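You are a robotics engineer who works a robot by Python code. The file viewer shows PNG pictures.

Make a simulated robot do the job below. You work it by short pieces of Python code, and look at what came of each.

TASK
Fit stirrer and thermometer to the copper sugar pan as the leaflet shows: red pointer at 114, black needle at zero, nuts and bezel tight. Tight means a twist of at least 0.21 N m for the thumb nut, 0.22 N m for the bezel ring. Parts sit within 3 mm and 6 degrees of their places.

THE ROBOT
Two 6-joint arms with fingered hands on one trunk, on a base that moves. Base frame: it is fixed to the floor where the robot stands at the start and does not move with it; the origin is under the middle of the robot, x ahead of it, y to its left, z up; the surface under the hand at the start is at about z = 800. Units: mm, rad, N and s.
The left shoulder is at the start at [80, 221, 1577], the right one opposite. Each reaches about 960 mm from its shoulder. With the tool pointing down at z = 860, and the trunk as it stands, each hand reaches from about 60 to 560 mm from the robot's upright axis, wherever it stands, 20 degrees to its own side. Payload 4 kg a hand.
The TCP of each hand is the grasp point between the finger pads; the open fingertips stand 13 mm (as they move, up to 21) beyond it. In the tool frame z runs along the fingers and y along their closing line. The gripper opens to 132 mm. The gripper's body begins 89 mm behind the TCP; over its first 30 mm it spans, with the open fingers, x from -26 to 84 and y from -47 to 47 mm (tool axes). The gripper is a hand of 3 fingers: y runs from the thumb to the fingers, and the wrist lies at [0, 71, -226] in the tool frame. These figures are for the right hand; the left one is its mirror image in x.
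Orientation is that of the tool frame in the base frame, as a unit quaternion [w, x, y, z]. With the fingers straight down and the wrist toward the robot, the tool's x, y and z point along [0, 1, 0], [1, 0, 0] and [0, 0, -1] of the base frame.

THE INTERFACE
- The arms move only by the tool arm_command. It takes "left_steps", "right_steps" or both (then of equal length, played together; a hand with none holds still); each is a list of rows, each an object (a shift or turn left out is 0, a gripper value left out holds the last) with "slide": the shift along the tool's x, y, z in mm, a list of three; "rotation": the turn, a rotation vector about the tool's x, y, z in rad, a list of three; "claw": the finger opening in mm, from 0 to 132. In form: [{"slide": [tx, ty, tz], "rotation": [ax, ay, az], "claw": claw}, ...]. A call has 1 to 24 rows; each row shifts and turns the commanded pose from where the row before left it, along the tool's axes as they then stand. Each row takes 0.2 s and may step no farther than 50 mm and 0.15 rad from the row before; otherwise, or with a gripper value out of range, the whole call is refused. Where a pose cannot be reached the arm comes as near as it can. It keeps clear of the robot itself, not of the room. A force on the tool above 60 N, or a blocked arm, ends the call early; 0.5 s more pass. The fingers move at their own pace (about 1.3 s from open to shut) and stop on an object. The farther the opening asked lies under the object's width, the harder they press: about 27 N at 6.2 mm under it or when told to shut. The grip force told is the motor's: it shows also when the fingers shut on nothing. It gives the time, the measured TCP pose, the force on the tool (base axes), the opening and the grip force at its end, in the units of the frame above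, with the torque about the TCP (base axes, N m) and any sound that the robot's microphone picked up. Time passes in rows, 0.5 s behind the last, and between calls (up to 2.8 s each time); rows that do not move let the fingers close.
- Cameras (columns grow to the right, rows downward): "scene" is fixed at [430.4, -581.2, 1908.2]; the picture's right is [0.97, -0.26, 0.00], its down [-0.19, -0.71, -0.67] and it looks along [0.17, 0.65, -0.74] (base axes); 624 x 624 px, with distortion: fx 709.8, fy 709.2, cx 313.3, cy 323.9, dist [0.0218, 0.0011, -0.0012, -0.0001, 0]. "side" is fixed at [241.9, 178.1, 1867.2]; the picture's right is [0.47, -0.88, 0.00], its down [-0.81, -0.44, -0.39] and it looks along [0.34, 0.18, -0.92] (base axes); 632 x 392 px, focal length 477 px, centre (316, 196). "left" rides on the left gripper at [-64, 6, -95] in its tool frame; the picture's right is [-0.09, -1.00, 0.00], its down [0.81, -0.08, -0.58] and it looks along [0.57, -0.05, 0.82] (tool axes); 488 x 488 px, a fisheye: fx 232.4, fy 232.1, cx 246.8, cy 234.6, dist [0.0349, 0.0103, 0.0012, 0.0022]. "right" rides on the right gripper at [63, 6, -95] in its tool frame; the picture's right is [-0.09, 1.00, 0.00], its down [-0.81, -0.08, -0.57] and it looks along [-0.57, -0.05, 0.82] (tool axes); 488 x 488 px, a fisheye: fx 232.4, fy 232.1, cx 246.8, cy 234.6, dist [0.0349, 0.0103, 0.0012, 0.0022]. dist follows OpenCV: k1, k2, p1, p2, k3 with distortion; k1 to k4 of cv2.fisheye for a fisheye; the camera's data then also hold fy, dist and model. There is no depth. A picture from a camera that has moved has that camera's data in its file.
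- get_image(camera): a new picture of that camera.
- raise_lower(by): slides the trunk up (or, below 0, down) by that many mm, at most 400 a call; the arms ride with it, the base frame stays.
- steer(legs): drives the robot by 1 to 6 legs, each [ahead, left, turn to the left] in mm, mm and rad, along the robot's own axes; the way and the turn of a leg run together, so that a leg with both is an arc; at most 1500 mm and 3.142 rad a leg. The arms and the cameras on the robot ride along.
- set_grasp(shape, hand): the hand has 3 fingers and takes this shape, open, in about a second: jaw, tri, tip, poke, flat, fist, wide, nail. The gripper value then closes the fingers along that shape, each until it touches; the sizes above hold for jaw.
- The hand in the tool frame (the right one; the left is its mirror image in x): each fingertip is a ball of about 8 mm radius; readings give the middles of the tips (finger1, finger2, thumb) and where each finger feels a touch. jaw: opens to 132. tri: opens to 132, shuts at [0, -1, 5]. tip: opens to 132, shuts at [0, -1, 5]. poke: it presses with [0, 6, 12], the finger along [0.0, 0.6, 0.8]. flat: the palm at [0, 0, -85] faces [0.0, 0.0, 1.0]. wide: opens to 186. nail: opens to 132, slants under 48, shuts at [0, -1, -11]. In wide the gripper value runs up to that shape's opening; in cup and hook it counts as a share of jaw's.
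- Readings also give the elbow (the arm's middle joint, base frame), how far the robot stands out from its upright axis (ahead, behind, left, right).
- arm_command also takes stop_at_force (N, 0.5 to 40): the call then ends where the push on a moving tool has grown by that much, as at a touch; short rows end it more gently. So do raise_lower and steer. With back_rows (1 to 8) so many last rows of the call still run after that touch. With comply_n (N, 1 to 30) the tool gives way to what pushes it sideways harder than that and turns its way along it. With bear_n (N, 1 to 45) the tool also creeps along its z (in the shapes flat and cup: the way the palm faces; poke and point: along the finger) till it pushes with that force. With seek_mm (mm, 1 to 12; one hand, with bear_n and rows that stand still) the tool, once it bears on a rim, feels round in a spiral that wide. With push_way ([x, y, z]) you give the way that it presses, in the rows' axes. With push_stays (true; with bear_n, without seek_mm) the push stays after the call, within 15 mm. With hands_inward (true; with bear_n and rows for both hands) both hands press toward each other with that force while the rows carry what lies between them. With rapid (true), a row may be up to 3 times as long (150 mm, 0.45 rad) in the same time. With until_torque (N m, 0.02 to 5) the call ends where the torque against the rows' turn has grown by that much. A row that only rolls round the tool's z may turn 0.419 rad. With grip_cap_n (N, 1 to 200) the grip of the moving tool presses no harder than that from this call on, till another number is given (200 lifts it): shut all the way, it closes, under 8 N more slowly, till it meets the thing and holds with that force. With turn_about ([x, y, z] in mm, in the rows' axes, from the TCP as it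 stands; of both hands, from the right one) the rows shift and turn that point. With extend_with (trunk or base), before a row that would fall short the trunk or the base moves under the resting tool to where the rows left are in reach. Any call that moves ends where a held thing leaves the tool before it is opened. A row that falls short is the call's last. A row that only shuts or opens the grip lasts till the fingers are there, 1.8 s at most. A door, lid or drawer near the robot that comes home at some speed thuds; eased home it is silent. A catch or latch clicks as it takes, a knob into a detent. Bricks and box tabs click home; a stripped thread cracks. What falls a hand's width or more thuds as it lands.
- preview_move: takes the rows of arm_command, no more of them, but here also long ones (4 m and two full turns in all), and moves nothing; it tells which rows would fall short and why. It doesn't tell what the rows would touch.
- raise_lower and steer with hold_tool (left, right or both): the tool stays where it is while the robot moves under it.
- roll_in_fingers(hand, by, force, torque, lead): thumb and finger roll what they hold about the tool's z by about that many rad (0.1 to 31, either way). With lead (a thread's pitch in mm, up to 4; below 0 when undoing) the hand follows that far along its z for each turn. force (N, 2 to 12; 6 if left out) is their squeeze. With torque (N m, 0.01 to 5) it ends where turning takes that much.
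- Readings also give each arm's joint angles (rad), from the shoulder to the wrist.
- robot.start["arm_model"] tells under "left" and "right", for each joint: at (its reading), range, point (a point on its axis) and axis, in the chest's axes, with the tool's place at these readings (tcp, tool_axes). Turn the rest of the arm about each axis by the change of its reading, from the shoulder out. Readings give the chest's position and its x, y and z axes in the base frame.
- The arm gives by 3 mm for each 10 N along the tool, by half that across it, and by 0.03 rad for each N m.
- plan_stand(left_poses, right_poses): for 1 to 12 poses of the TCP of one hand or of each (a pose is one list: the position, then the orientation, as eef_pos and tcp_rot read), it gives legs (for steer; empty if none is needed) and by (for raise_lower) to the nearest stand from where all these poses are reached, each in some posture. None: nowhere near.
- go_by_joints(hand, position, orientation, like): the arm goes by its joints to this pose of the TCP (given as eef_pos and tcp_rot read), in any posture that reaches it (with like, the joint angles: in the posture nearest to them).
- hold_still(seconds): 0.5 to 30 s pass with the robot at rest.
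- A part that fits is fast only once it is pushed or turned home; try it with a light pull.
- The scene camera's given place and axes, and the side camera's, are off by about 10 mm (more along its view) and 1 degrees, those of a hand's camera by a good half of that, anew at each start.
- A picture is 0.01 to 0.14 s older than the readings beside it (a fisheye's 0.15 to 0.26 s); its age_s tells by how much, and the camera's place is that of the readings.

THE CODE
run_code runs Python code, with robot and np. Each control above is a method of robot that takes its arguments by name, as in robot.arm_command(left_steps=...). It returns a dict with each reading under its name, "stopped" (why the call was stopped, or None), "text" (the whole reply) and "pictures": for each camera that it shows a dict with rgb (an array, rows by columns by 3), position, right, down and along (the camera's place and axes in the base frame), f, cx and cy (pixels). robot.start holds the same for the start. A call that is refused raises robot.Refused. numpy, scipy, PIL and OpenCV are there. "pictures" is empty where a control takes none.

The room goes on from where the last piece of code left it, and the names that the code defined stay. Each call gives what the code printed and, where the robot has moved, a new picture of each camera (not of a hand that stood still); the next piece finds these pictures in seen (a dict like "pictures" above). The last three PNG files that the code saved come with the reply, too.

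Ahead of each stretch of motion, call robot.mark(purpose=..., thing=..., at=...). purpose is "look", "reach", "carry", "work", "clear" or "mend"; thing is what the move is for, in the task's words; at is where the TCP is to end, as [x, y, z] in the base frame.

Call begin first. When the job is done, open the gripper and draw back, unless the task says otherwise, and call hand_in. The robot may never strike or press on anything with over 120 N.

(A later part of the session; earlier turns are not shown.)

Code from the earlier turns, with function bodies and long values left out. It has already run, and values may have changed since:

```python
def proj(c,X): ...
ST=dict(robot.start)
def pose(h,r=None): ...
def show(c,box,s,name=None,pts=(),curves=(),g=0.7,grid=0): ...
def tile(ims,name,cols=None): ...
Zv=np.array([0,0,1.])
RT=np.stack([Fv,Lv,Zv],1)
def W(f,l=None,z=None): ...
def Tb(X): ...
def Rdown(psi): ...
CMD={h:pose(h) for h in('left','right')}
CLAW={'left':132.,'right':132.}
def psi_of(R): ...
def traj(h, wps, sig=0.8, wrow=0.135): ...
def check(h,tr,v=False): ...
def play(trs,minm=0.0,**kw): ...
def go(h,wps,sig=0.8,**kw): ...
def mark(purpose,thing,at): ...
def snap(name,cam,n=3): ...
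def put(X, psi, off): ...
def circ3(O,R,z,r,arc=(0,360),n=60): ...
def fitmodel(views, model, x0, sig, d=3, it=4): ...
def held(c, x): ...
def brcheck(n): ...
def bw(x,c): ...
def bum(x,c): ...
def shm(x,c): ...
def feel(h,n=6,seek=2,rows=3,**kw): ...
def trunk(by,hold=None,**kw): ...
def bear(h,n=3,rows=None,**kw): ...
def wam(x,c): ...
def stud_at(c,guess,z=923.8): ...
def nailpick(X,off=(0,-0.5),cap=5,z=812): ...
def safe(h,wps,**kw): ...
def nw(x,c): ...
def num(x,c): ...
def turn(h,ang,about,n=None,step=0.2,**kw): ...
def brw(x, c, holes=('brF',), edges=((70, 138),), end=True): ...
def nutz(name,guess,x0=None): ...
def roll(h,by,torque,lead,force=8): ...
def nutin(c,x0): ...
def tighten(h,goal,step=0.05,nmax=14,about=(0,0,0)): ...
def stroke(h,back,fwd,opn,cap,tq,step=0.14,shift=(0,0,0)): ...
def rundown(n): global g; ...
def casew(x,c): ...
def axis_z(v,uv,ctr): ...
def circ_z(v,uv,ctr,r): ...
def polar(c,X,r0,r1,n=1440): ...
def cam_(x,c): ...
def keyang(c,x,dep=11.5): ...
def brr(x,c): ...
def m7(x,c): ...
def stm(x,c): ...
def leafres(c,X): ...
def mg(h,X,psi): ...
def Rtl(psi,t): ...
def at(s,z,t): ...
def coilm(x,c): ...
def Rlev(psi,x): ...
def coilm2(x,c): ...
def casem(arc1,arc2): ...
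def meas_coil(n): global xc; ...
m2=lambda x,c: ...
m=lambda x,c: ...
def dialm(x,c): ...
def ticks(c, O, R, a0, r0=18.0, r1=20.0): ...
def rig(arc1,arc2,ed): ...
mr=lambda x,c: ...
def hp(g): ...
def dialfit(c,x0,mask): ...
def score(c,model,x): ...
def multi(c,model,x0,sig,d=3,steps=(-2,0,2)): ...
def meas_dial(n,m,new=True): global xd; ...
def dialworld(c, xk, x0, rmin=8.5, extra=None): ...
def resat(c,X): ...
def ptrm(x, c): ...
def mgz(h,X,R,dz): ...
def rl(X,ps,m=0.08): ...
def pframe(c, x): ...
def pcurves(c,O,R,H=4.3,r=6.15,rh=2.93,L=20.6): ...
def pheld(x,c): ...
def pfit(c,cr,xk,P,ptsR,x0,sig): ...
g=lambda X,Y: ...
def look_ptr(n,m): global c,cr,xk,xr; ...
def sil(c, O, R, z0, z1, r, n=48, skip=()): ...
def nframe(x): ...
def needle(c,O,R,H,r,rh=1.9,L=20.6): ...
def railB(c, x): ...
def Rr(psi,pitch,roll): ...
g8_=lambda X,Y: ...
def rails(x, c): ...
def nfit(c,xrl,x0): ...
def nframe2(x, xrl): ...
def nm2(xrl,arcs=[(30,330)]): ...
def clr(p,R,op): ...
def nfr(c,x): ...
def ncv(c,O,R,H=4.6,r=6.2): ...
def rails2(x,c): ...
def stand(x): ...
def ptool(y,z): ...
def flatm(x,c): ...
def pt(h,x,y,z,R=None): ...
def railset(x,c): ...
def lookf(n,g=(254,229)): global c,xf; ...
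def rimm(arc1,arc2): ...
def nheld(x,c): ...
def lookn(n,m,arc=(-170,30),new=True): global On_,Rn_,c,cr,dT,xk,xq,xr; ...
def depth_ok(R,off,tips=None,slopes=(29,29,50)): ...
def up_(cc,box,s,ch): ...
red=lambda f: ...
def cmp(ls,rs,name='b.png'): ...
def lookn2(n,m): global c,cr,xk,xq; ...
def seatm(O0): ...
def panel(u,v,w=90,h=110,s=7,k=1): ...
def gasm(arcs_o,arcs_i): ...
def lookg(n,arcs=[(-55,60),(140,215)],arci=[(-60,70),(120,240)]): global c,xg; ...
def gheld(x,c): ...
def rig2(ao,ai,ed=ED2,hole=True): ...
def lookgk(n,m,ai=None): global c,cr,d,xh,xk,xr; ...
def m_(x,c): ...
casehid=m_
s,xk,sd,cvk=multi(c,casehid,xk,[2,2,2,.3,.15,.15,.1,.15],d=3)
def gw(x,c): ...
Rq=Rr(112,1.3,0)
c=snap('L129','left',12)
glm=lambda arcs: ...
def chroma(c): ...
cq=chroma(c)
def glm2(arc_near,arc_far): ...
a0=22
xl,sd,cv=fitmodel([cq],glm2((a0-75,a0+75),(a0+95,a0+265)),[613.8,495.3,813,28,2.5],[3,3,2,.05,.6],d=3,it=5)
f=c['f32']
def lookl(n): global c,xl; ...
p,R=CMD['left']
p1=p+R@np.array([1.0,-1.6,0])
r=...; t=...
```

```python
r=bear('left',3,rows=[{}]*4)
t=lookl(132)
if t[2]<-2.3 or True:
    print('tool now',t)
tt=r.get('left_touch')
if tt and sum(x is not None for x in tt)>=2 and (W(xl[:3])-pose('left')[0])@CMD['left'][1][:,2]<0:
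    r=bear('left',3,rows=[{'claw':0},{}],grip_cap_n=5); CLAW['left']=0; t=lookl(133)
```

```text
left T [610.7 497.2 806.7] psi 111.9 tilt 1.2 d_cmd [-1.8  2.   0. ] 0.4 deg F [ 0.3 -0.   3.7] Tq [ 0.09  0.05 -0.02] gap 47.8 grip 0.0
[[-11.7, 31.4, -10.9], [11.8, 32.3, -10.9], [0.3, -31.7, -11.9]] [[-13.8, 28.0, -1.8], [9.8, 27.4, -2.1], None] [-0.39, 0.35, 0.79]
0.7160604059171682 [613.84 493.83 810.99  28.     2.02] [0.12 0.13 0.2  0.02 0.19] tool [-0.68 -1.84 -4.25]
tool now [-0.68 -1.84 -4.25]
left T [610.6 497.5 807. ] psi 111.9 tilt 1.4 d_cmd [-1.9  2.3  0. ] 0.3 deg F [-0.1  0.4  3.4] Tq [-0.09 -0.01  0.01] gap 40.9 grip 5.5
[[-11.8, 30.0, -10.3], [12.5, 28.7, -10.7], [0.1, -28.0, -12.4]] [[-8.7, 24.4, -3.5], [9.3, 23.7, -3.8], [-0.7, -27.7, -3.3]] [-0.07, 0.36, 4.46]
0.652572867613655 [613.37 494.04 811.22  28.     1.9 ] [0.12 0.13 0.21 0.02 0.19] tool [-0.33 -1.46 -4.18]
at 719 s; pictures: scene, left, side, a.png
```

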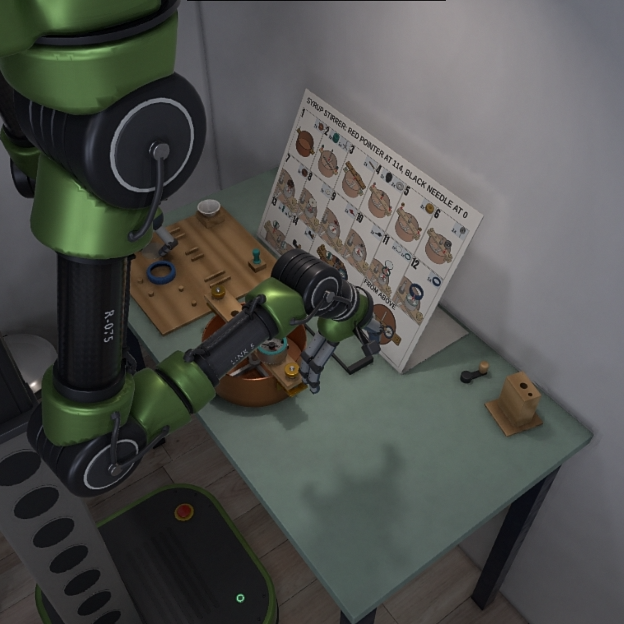

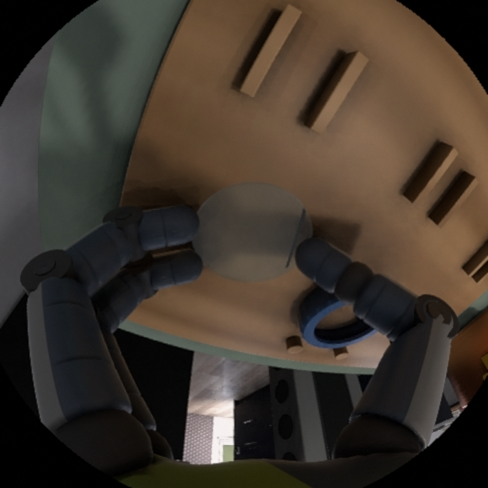

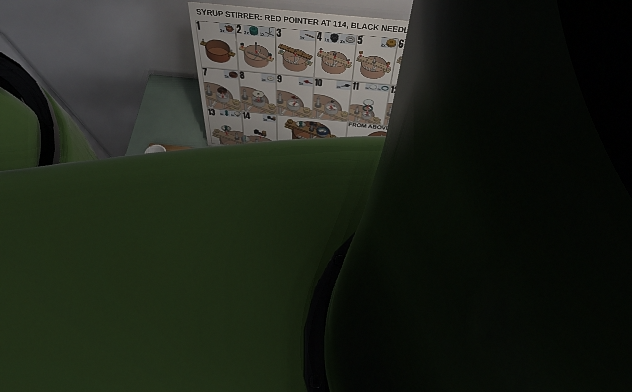

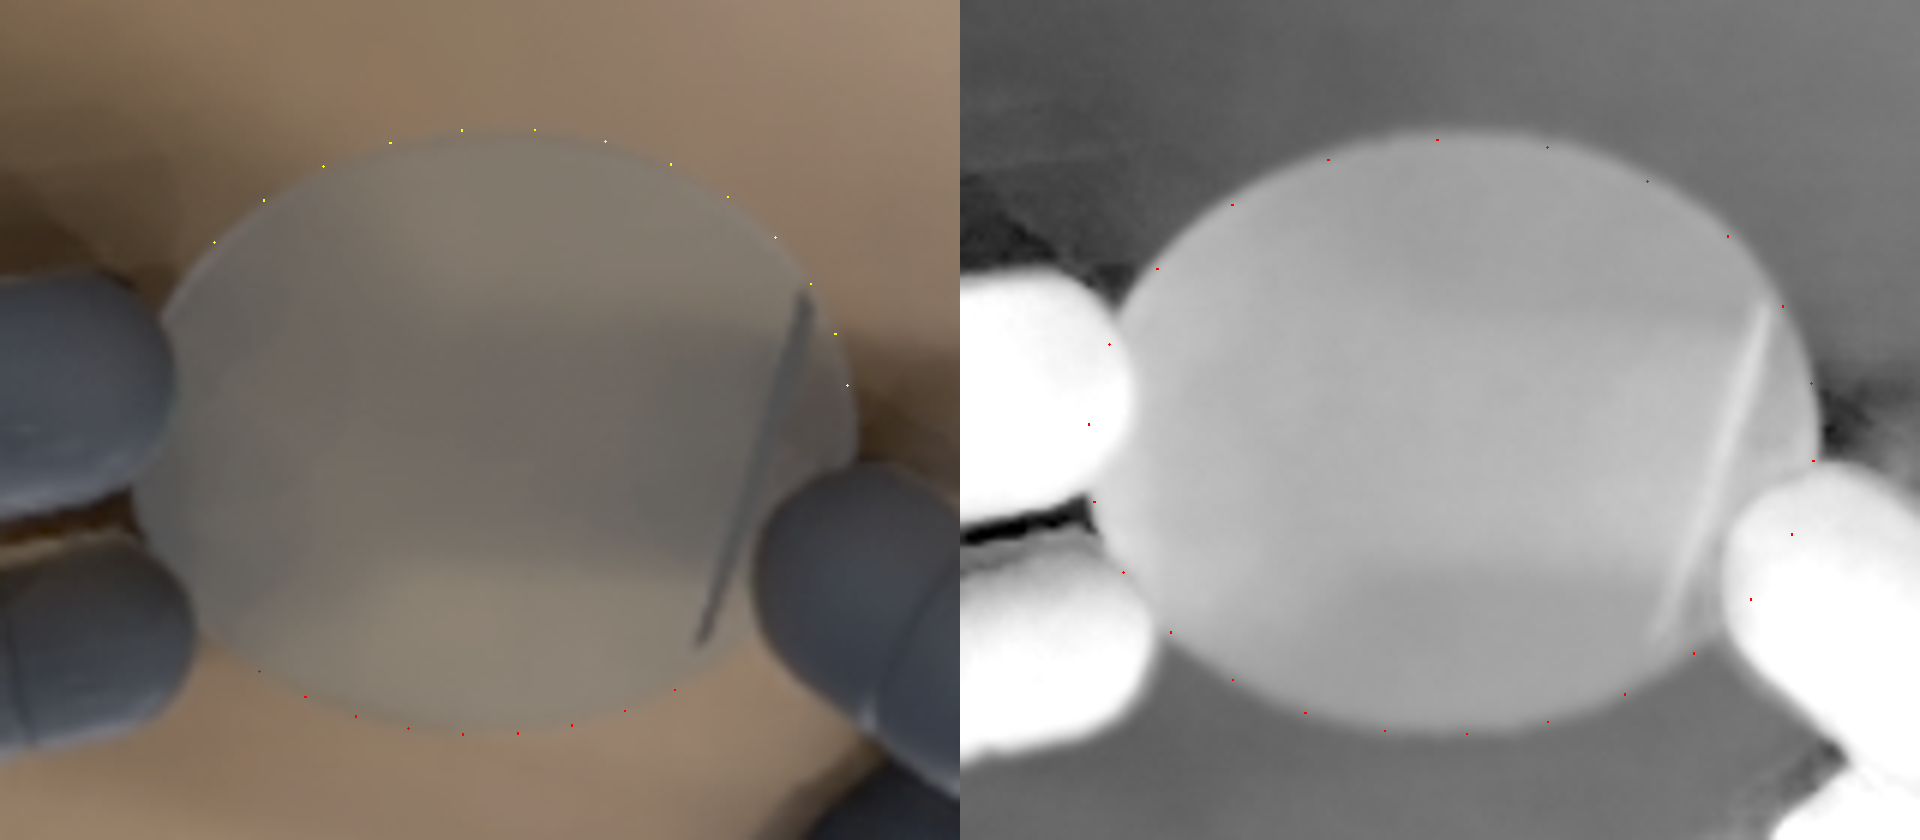

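```python
mark('carry','glass',W(617,15.5,934))
p,R=CMD['left']
r=go('left',[(p+Zv*7,R,3,0),(p+Zv*24,R,8,0)],sig=0.5); print(ST['left_fingertips'],r.get('left_touch'))
def lheld(x,c):
    O,R=held(c,x); return [circ3(O,R,0,28.0,[(-38,38)],n=72),circ3(O,R,2.2,28.0,[(135,255)],n=72)]
c=snap('L134','left',12); cq=chroma(c); xh,sd,cv=fitmodel([cq],lheld,[-.4,-1.6,-4.2,-1.3,0],[1.5,1.,.7,1.5,1.5],d=3,it=5); print(xh,sd)
O,R=held(c,xh)
tile([show(c,(170,160,330,300),6,g=0.6,curves=[a[::2] for a in cv[0]]),show(cq,(170,160,330,300),6,g=1.0,curves=[proj(c,circ3(O,R,0,28,n=24)[0])])],'a.png')
```

```text
left T [609.4 496.3 832.2] psi 111.9 tilt 1.3 d_cmd [-3.2  1.1  1.2] 0.4 deg F [0.4 0.2 0.5] Tq [-0.    0.02  0.01] gap 40.3 grip 4.7
[[-12.2, 29.6, -11.1], [11.5, 27.5, -9.6], [-0.1, -28.7, -12.2]] [[-7.2, 24.9, -4.1], [8.5, 24.0, -4.6], [-1.2, -28.1, -2.0]]
[-0.72 -2.02 -4.8  -2.02 -1.39] [0.21 0.14 0.4  0.49 0.47]
at 720 s; pictures: scene, left, side, a.png
```

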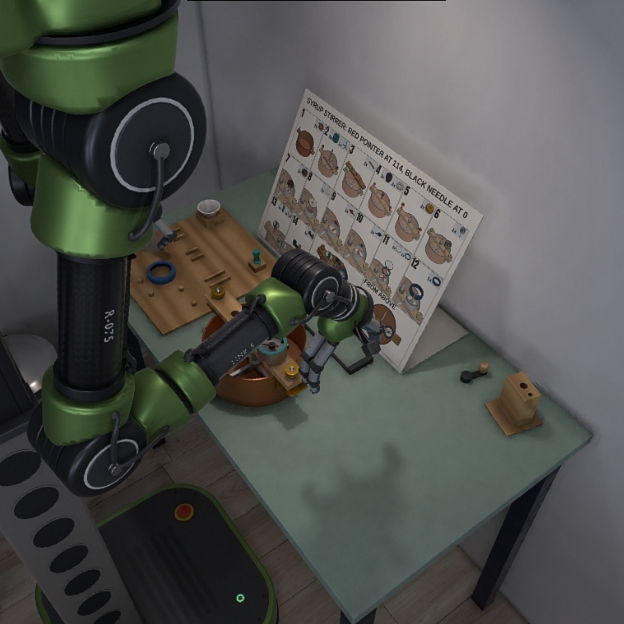

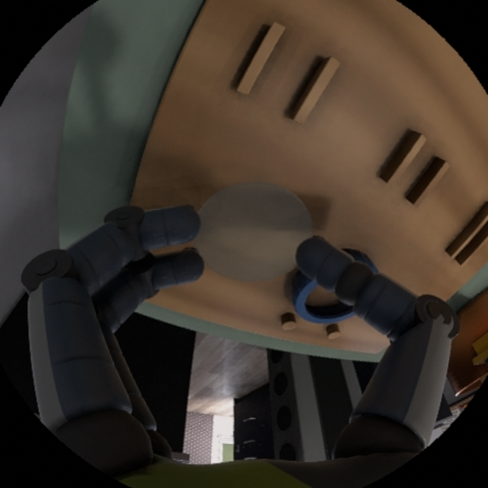

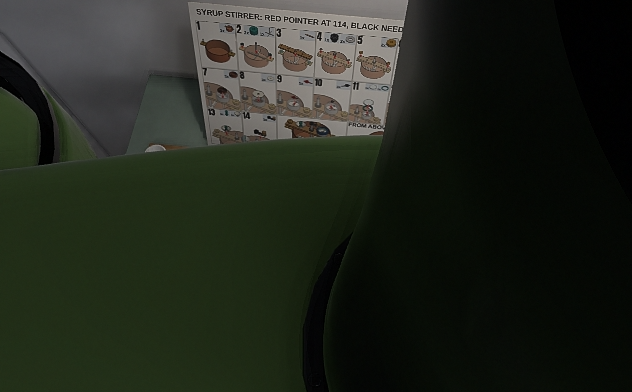

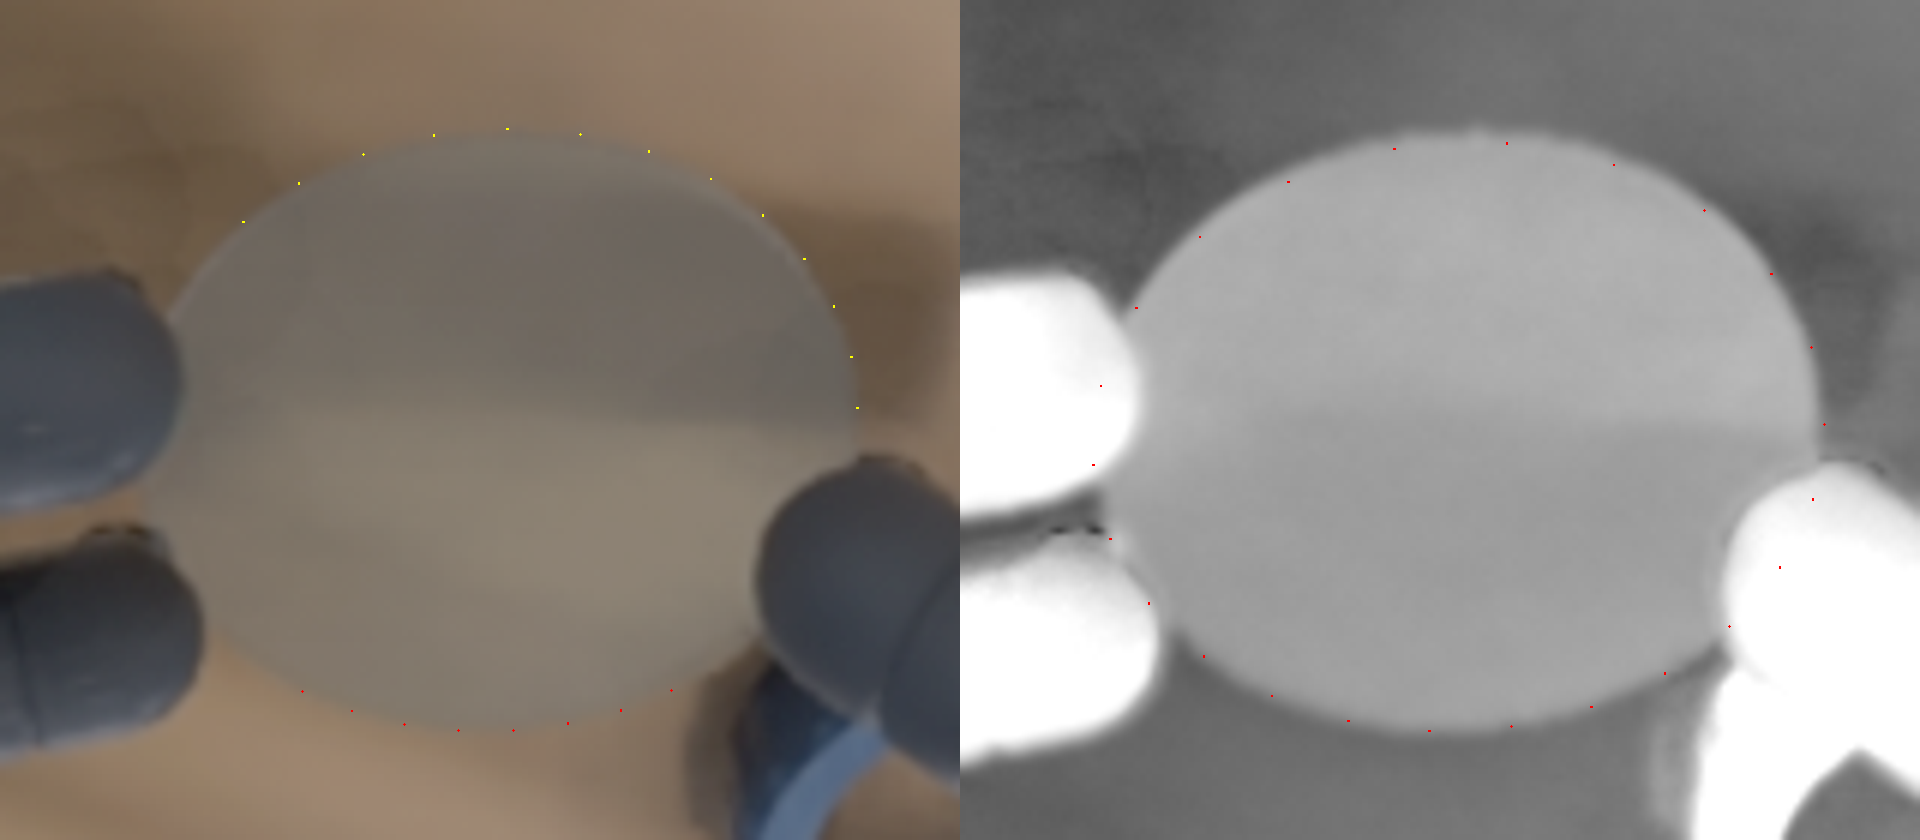

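```python
def lheld(x,c):
    O,R=held(c,x); return [circ3(O,R,0,x[5],[(-38,42),(82,92)],n=72),circ3(O,R,x[6],x[5],[(135,255)],n=72),circ3(O,R,x[6]/2,x[5],[(255,265)],n=72)]
xh,sd,cv=fitmodel([cq],lheld,[-.5,-1.8,-4.4,-1.6,-.7,27.9,2.3],[1.5,1.,.5,1.5,1.5,.2,.4],d=2,it=5); print(xh,sd)
Rg=Rr(48,-xh[3],-xh[4]); ph,_=put((617,16,946),Rg,xh[:3])
wps=[(W(612,470,885),Rdown(108),20,0),(W(618,240,972),Rdown(82),34,0),(W(622,85,990),Rdown(60),30,0),(ph+W(0,4,32),Rg,22,0),(ph+Zv*10,Rg,12,0),(ph,Rg,6,0)]
tr=traj('left',wps,0.9); print(len(tr),check('left',tr))
mark('carry','glass',ph)
r=play({'left':tr}); print(ST['left_fingertips'],r.get('left_touch'))
c=snap('L135','left',12); cr=snap('R64','right',12)
O,R=held(c,xh)
show(c,(165,150,335,300),6,'a.png',g=0.5,curves=[proj(c,circ3(O,R,0,xh[5],n=24)[0]),proj(c,circ3(O,R,xh[6],xh[5],n=24)[0])])
show(cr,(254,263,334,343),11,'b.png',g=0.6)
```

```text
[-0.64 -2.02 -4.72 -2.15 -1.46 28.06  2.18] [0.3  0.12 0.4  0.44 0.51 0.14 0.37]
25 0.17074306325192046
left T [618.2  18.1 942.2] psi 48.2 tilt 2.9 d_cmd [0.5 0.3 1. ] 0.4 deg F [-0.7 -0.9  0.3] Tq [0.02 0.01 0.02] gap 40.2 grip 5.6
[[-12.2, 29.6, -11.1], [11.5, 27.5, -9.6], [-0.1, -28.7, -12.2]] [[-9.1, 25.1, -4.7], [9.1, 22.5, -3.8], [-0.7, -27.8, -1.8]]
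at 727 s; pictures: scene, left, side, a.png, b.png
```

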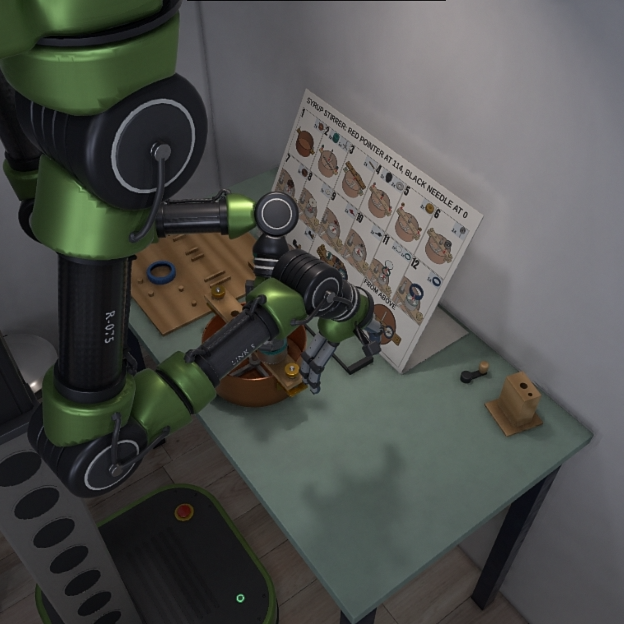

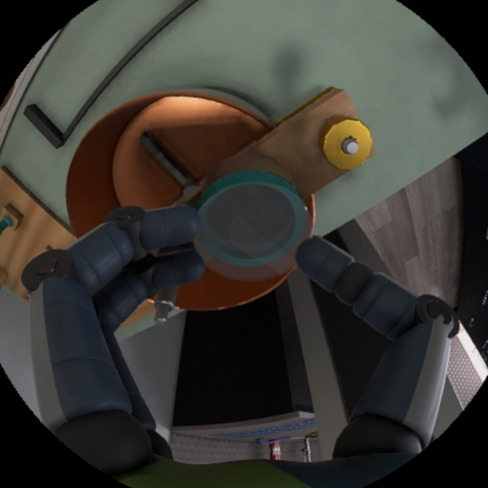

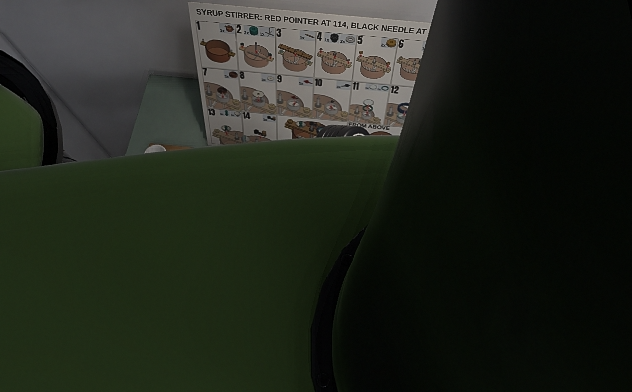

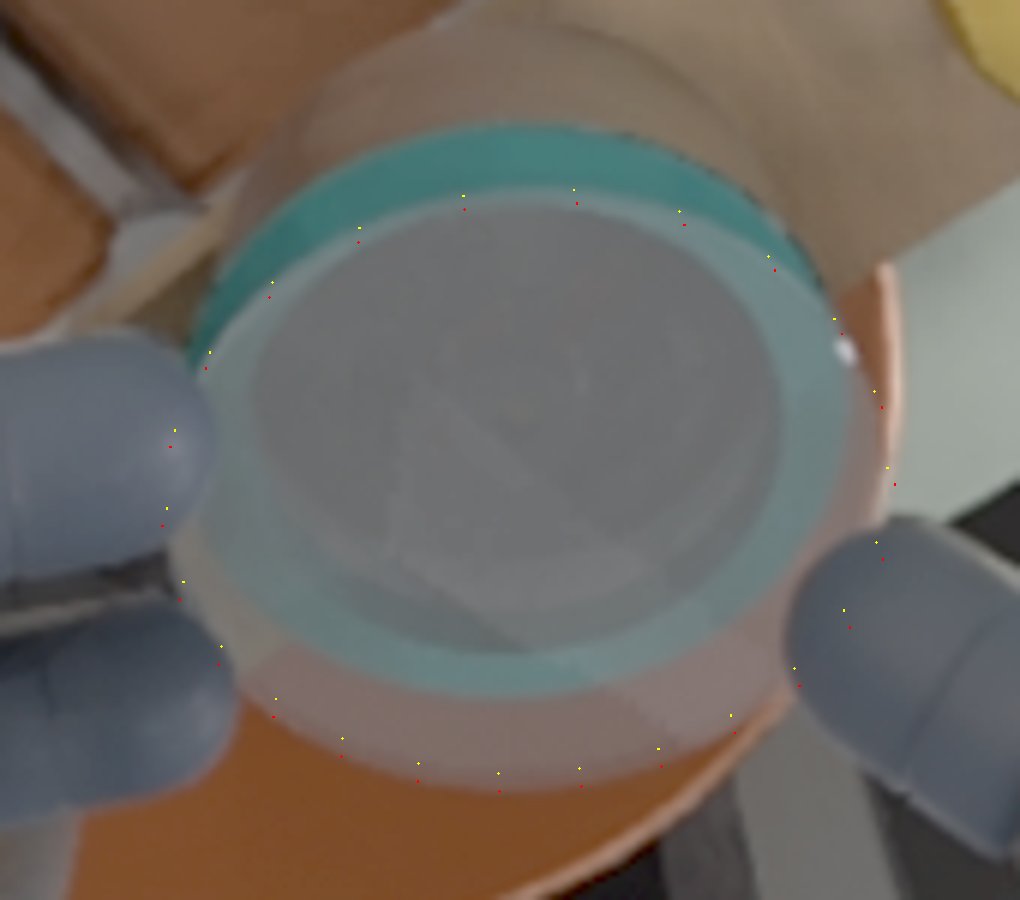

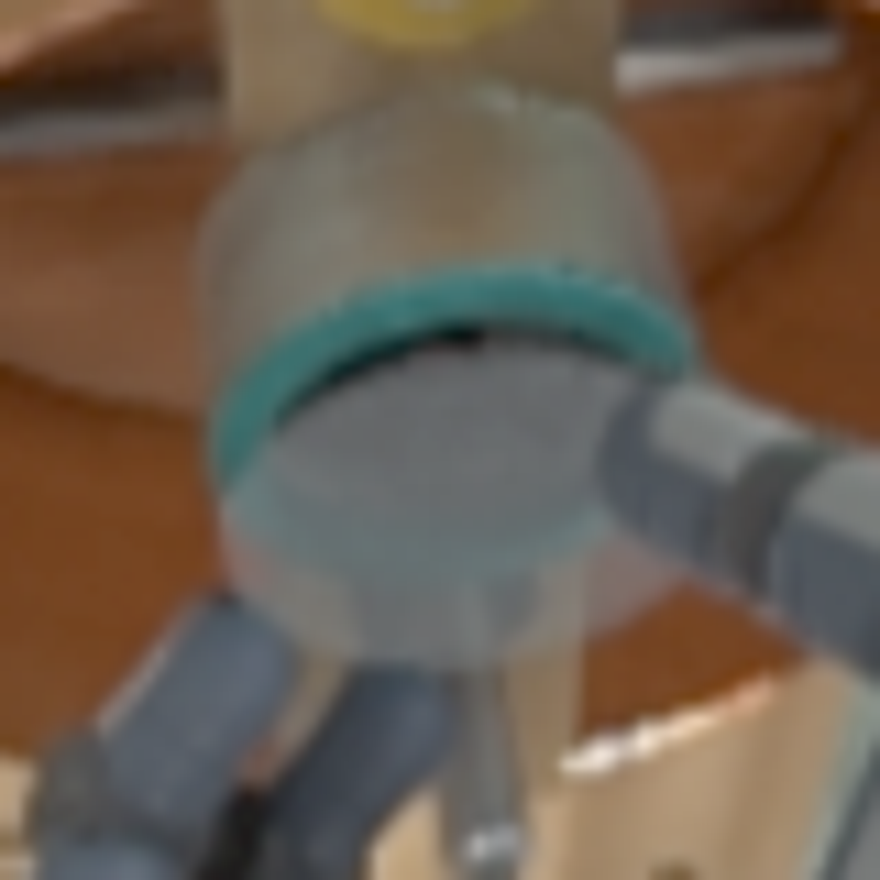

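```python
def lheld(x,c):
    O,R=held(c,x); return [circ3(O,R,0,x[5],[(-38,42),(80,95)],n=72),circ3(O,R,x[6],x[5],[(140,235)],n=72),circ3(O,R,x[6]/2,x[5],[(250,265)],n=72)]
def gw2(ao,ai): return lambda x,c:[circ3(W(x[:3]),RT,0,28,ao,n=72),circ3(W(x[:3]),RT,0,22.37,ai,n=72)]
xh,sd,cv=fitmodel([c],lheld,xh,[1,1.,.5,1.5,1.5,.15,.3],d=2,it=5); print(xh,sd)
s,xg,sd,cvg=multi(c,gw2([(-120,20),(90,220)],[(-130,40),(100,200)]),[617,16,935],[2,2,2],d=3); print(xg,sd)
O,R=held(c,xh); d=Tb(O+R[:,2]*xh[6])-xg; print('glass bottom - gasket top',d,'up',Tb(-R[:,2]))
show(c,(165,150,335,300),6,'a.png',g=0.5,curves=[a[::2] for a in cv[0]+cvg[0]])
```

```text
[-0.7  -1.94 -4.54 -2.5  -0.95 28.01  2.21] [0.26 0.11 0.37 0.43 0.45 0.12 0.29]
[618.06  16.22 934.73] [0.09 0.06 0.14]
glass bottom - gasket top [-0.97 -0.18  8.87] up [ 0.   -0.01  1.  ]
at 727 s; pictures: a.png
```

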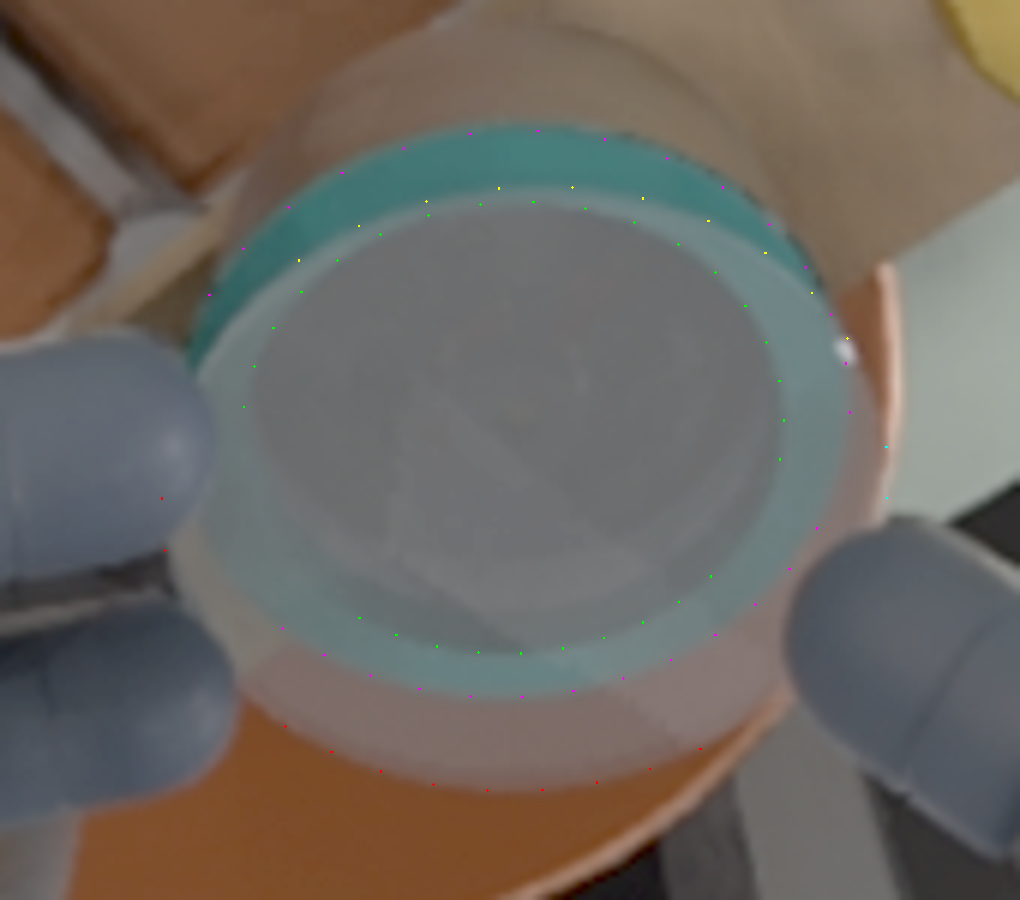

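```python
r=go('left',[(CMD['left'][0]+W(0.9,0.15,-7.2),Rg,2.5,0)],sig=0.5,stop_at_force=3); print(ST['left_fingertips'],r.get('left_touch'))
def lookgl(n,m):
    global c,cr,xh,xg,d
    c=snap('L%d'%n,'left',12); cr=snap('R%d'%m,'right',12)
    lh=lambda x,c:[circ3(*held(c,x),0,x[5],[(-38,42),(80,95)],n=72),circ3(*held(c,x),x[6],x[5],[(140,235)],n=72)]
    xh,sd,cv=fitmodel([c],lh,xh,[.3,.3,.3,.6,.6,.02,.05],d=1.5,it=4)
    s,xg,sd,cvg=multi(c,lambda x,c:[circ3(W(x[:3]),RT,0,22.37,[(-130,30),(100,200)],n=72)]+[circ3(W(x[:3]),RT,-5.6,22.37,[(110,170)],n=72)],xg,[2,2,2],d=3,steps=(-1,0,1))
    O,R=held(c,xh); d=Tb(O+R[:,2]*xh[6])-xg; print('held',xh.round(2),'gasket',xg.round(2),sd.round(2)); print('glass bottom - gasket top',d.round(2),'up',Tb(-R[:,2]).round(3))
    tile([show(c,(175,165,330,295),6.5,g=0.5,curves=[a[::2] for a in cv[0]+cvg[0]]+[proj(c,circ3(W(xg),RT,0,28,n=24)[0])]),show(cr,(264,273,324,333),16,g=0.6)],'a.png')
lookgl(136,65)
```

```text
left T [619.6  19.3 933.7] psi 48.2 tilt 2.9 d_cmd [ 1.1  1.3 -0.3] 0.4 deg F [-1.1  0.8 -0.8] Tq [ 0.01 -0.   -0.02] gap 40.2 grip 4.9
[[-12.2, 29.6, -11.1], [11.5, 27.5, -9.6], [-0.1, -28.7, -12.2]] [[-9.3, 25.4, -4.3], [9.3, 23.4, -4.0], [-1.3, -28.1, -2.0]]
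held [-0.7  -1.92 -4.54 -2.53 -0.92 28.01  2.21] gasket [618.03  15.22 933.83] [0.13 0.08 0.2 ]
glass bottom - gasket top [-0.03  0.99  2.57] up [ 0.   -0.01  1.  ]
at 728 s; pictures: scene, left, side
```

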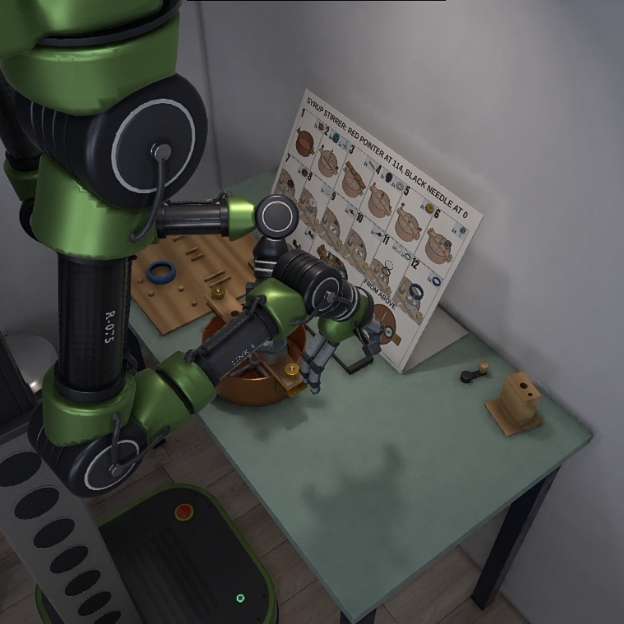

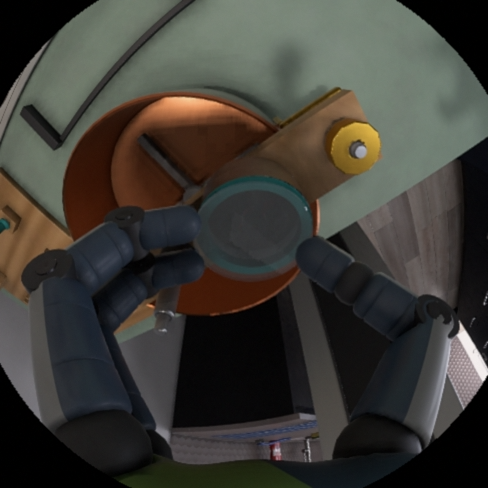

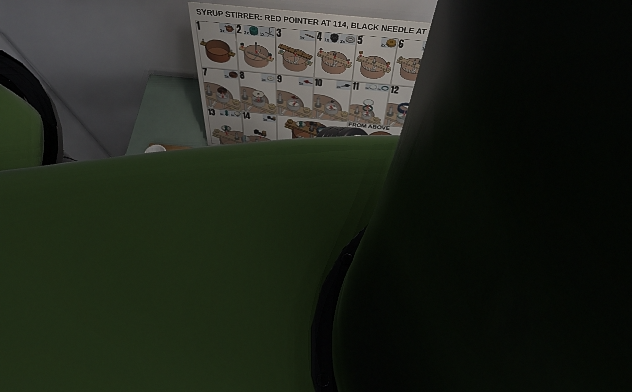

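```python
gm=lambda x,c:[circ3(W(x[:3]),RT,0,22.37,[(-130,30),(100,200)],n=72),circ3(W(x[:3]),RT,-2,28,[(-85,0)],n=72),circ3(W(x[:3]),RT,0,28,[(110,175)],n=72)]
def lookgl(n,m,new=True):
    global c,cr,xh,xg,d
    if new: c=snap('L%d'%n,'left',12); cr=snap('R%d'%m,'right',12)
    lh=lambda x,c:[circ3(*held(c,x),0,x[5],[(-38,42),(80,95)],n=72),circ3(*held(c,x),x[6],x[5],[(140,235)],n=72)]
    xh,sd,cv=fitmodel([c],lh,xh,[.3,.3,.3,.6,.6,.02,.05],d=1.5,it=4)
    s,xg,sd,cvg=multi(c,gm,xg,[2,2,2],d=2,steps=(-.5,0,.5))
    O,R=held(c,xh); d=Tb(O+R[:,2]*xh[6])-xg; print('held',xh.round(2),'gasket',xg.round(2),sd.round(2)); print('glass bottom - gasket top',d.round(2),'up',Tb(-R[:,2]).round(3))
    show(c,(180,165,325,292),11,'a.png',g=0.5,curves=[a[::2] for a in cv[0]+cvg[0]]); show(cr,(264,273,324,333),16,'b.png',g=0.6)
lookgl(136,65,False)
s,xk,sd,cvk=multi(c,lambda x,c:[a for i,a in enumerate(casehid(x,c)) if i!=1],xk,[2,2,2,.3,.15,.15,.1,.15],d=3); print('case',xk[:4],sd[:3])
```

```text
held [-0.7  -1.92 -4.54 -2.54 -0.91 28.01  2.21] gasket [618.07  15.19 933.99] [0.09 0.06 0.15]
glass bottom - gasket top [-0.07  1.02  2.41] up [ 0.   -0.01  1.  ]
case [617.51  14.86 931.33  -0.07] [0.27 0.17 0.42]
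at 728 s; pictures: a.png, b.png
```

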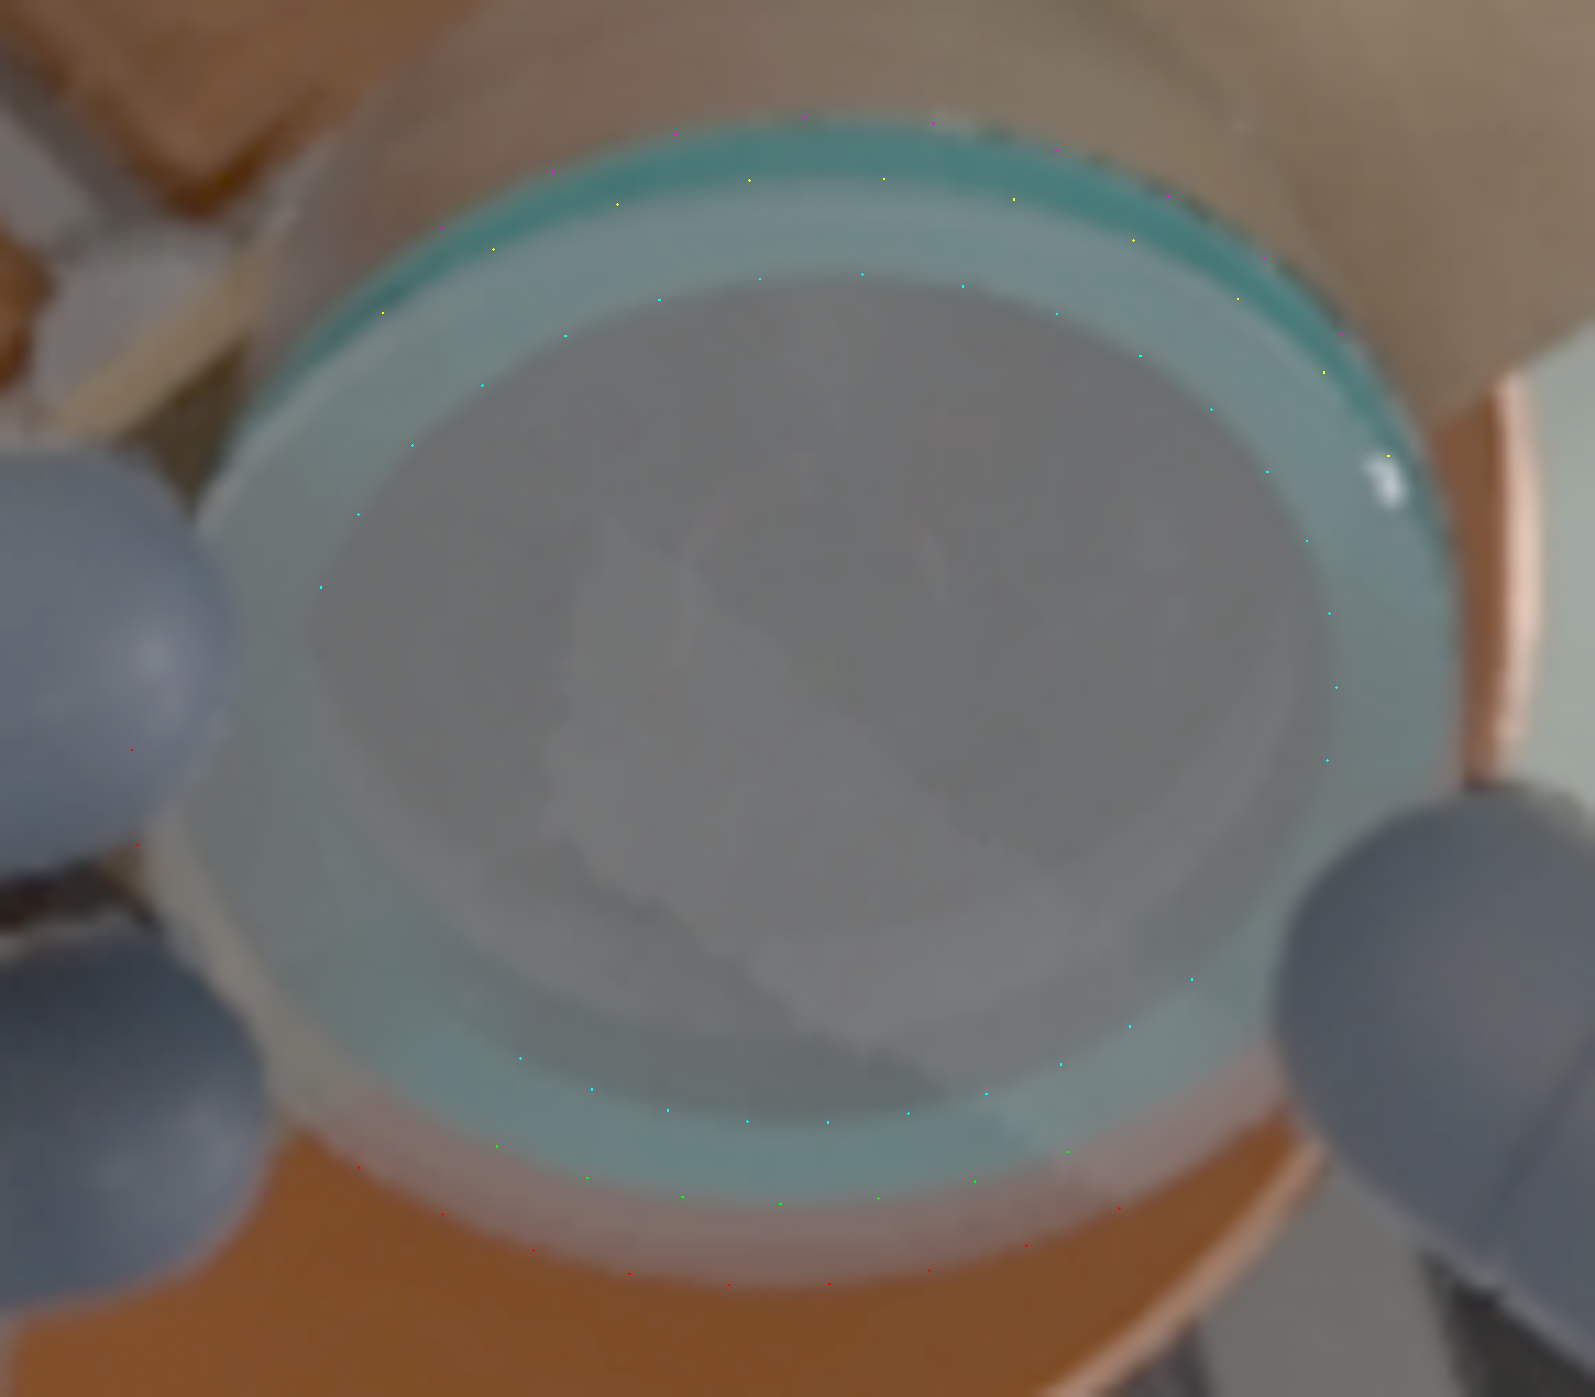

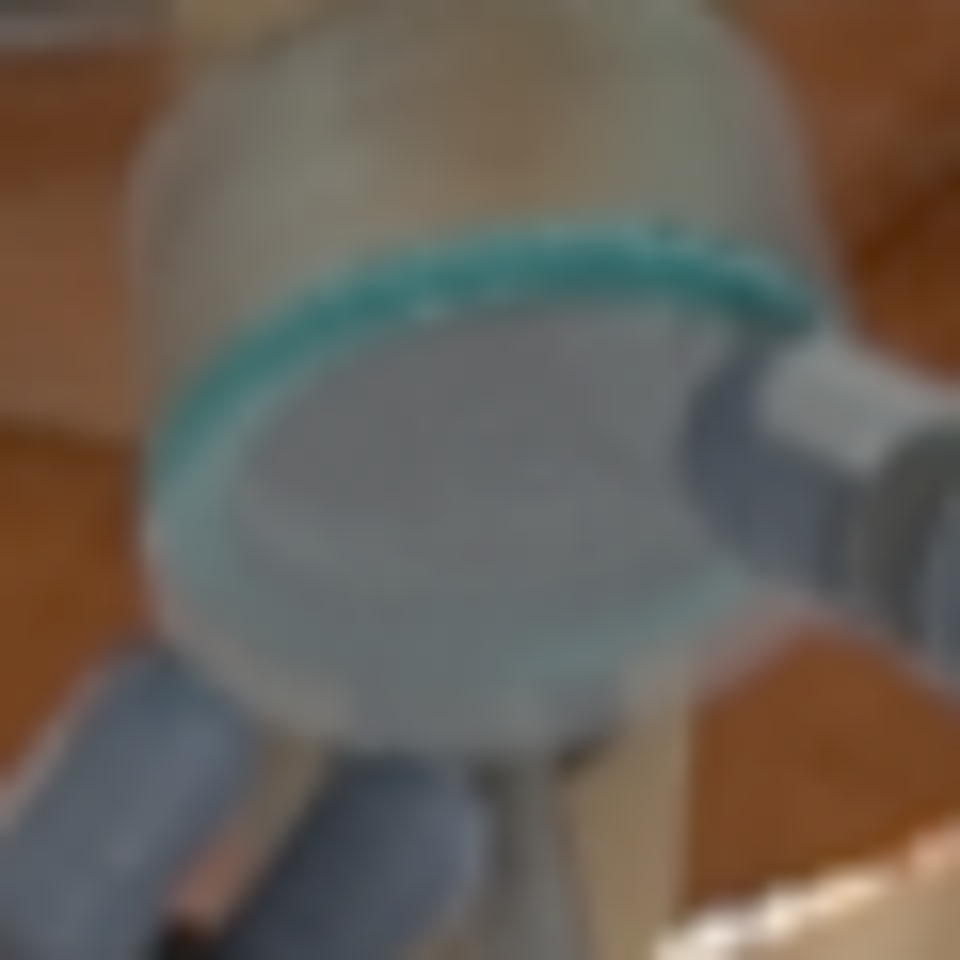

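```python
r=go('left',[(CMD['left'][0]+W(-0.15,-1.15,-1.6),Rg,0.8,0)],sig=0.3,stop_at_force=2.5); print(ST['left_fingertips'],r.get('left_touch'))
lookgl(137,66)
```

```text
left T [617.9  17.  932. ] psi 48.2 tilt 2.9 d_cmd [-0.6  0.1 -0.4] 0.4 deg F [0.6 0.6 1.5] Tq [-0.02 -0.07  0.04] gap 40.2 grip 5.1
[[-12.2, 29.6, -11.1], [11.5, 27.5, -9.6], [-0.1, -28.7, -12.2]] [[-8.8, 25.1, -3.8], [8.7, 24.0, -4.1], [-0.7, -29.3, -1.8]]
held [-0.65 -1.97 -4.51 -2.6  -0.95 28.01  2.21] gasket [618.32  14.54 934.76] [0.1  0.07 0.15]
glass bottom - gasket top [-0.54  0.52  0.02] up [ 0.   -0.01  1.  ]
at 729 s; pictures: scene, side, a.png, b.png
```

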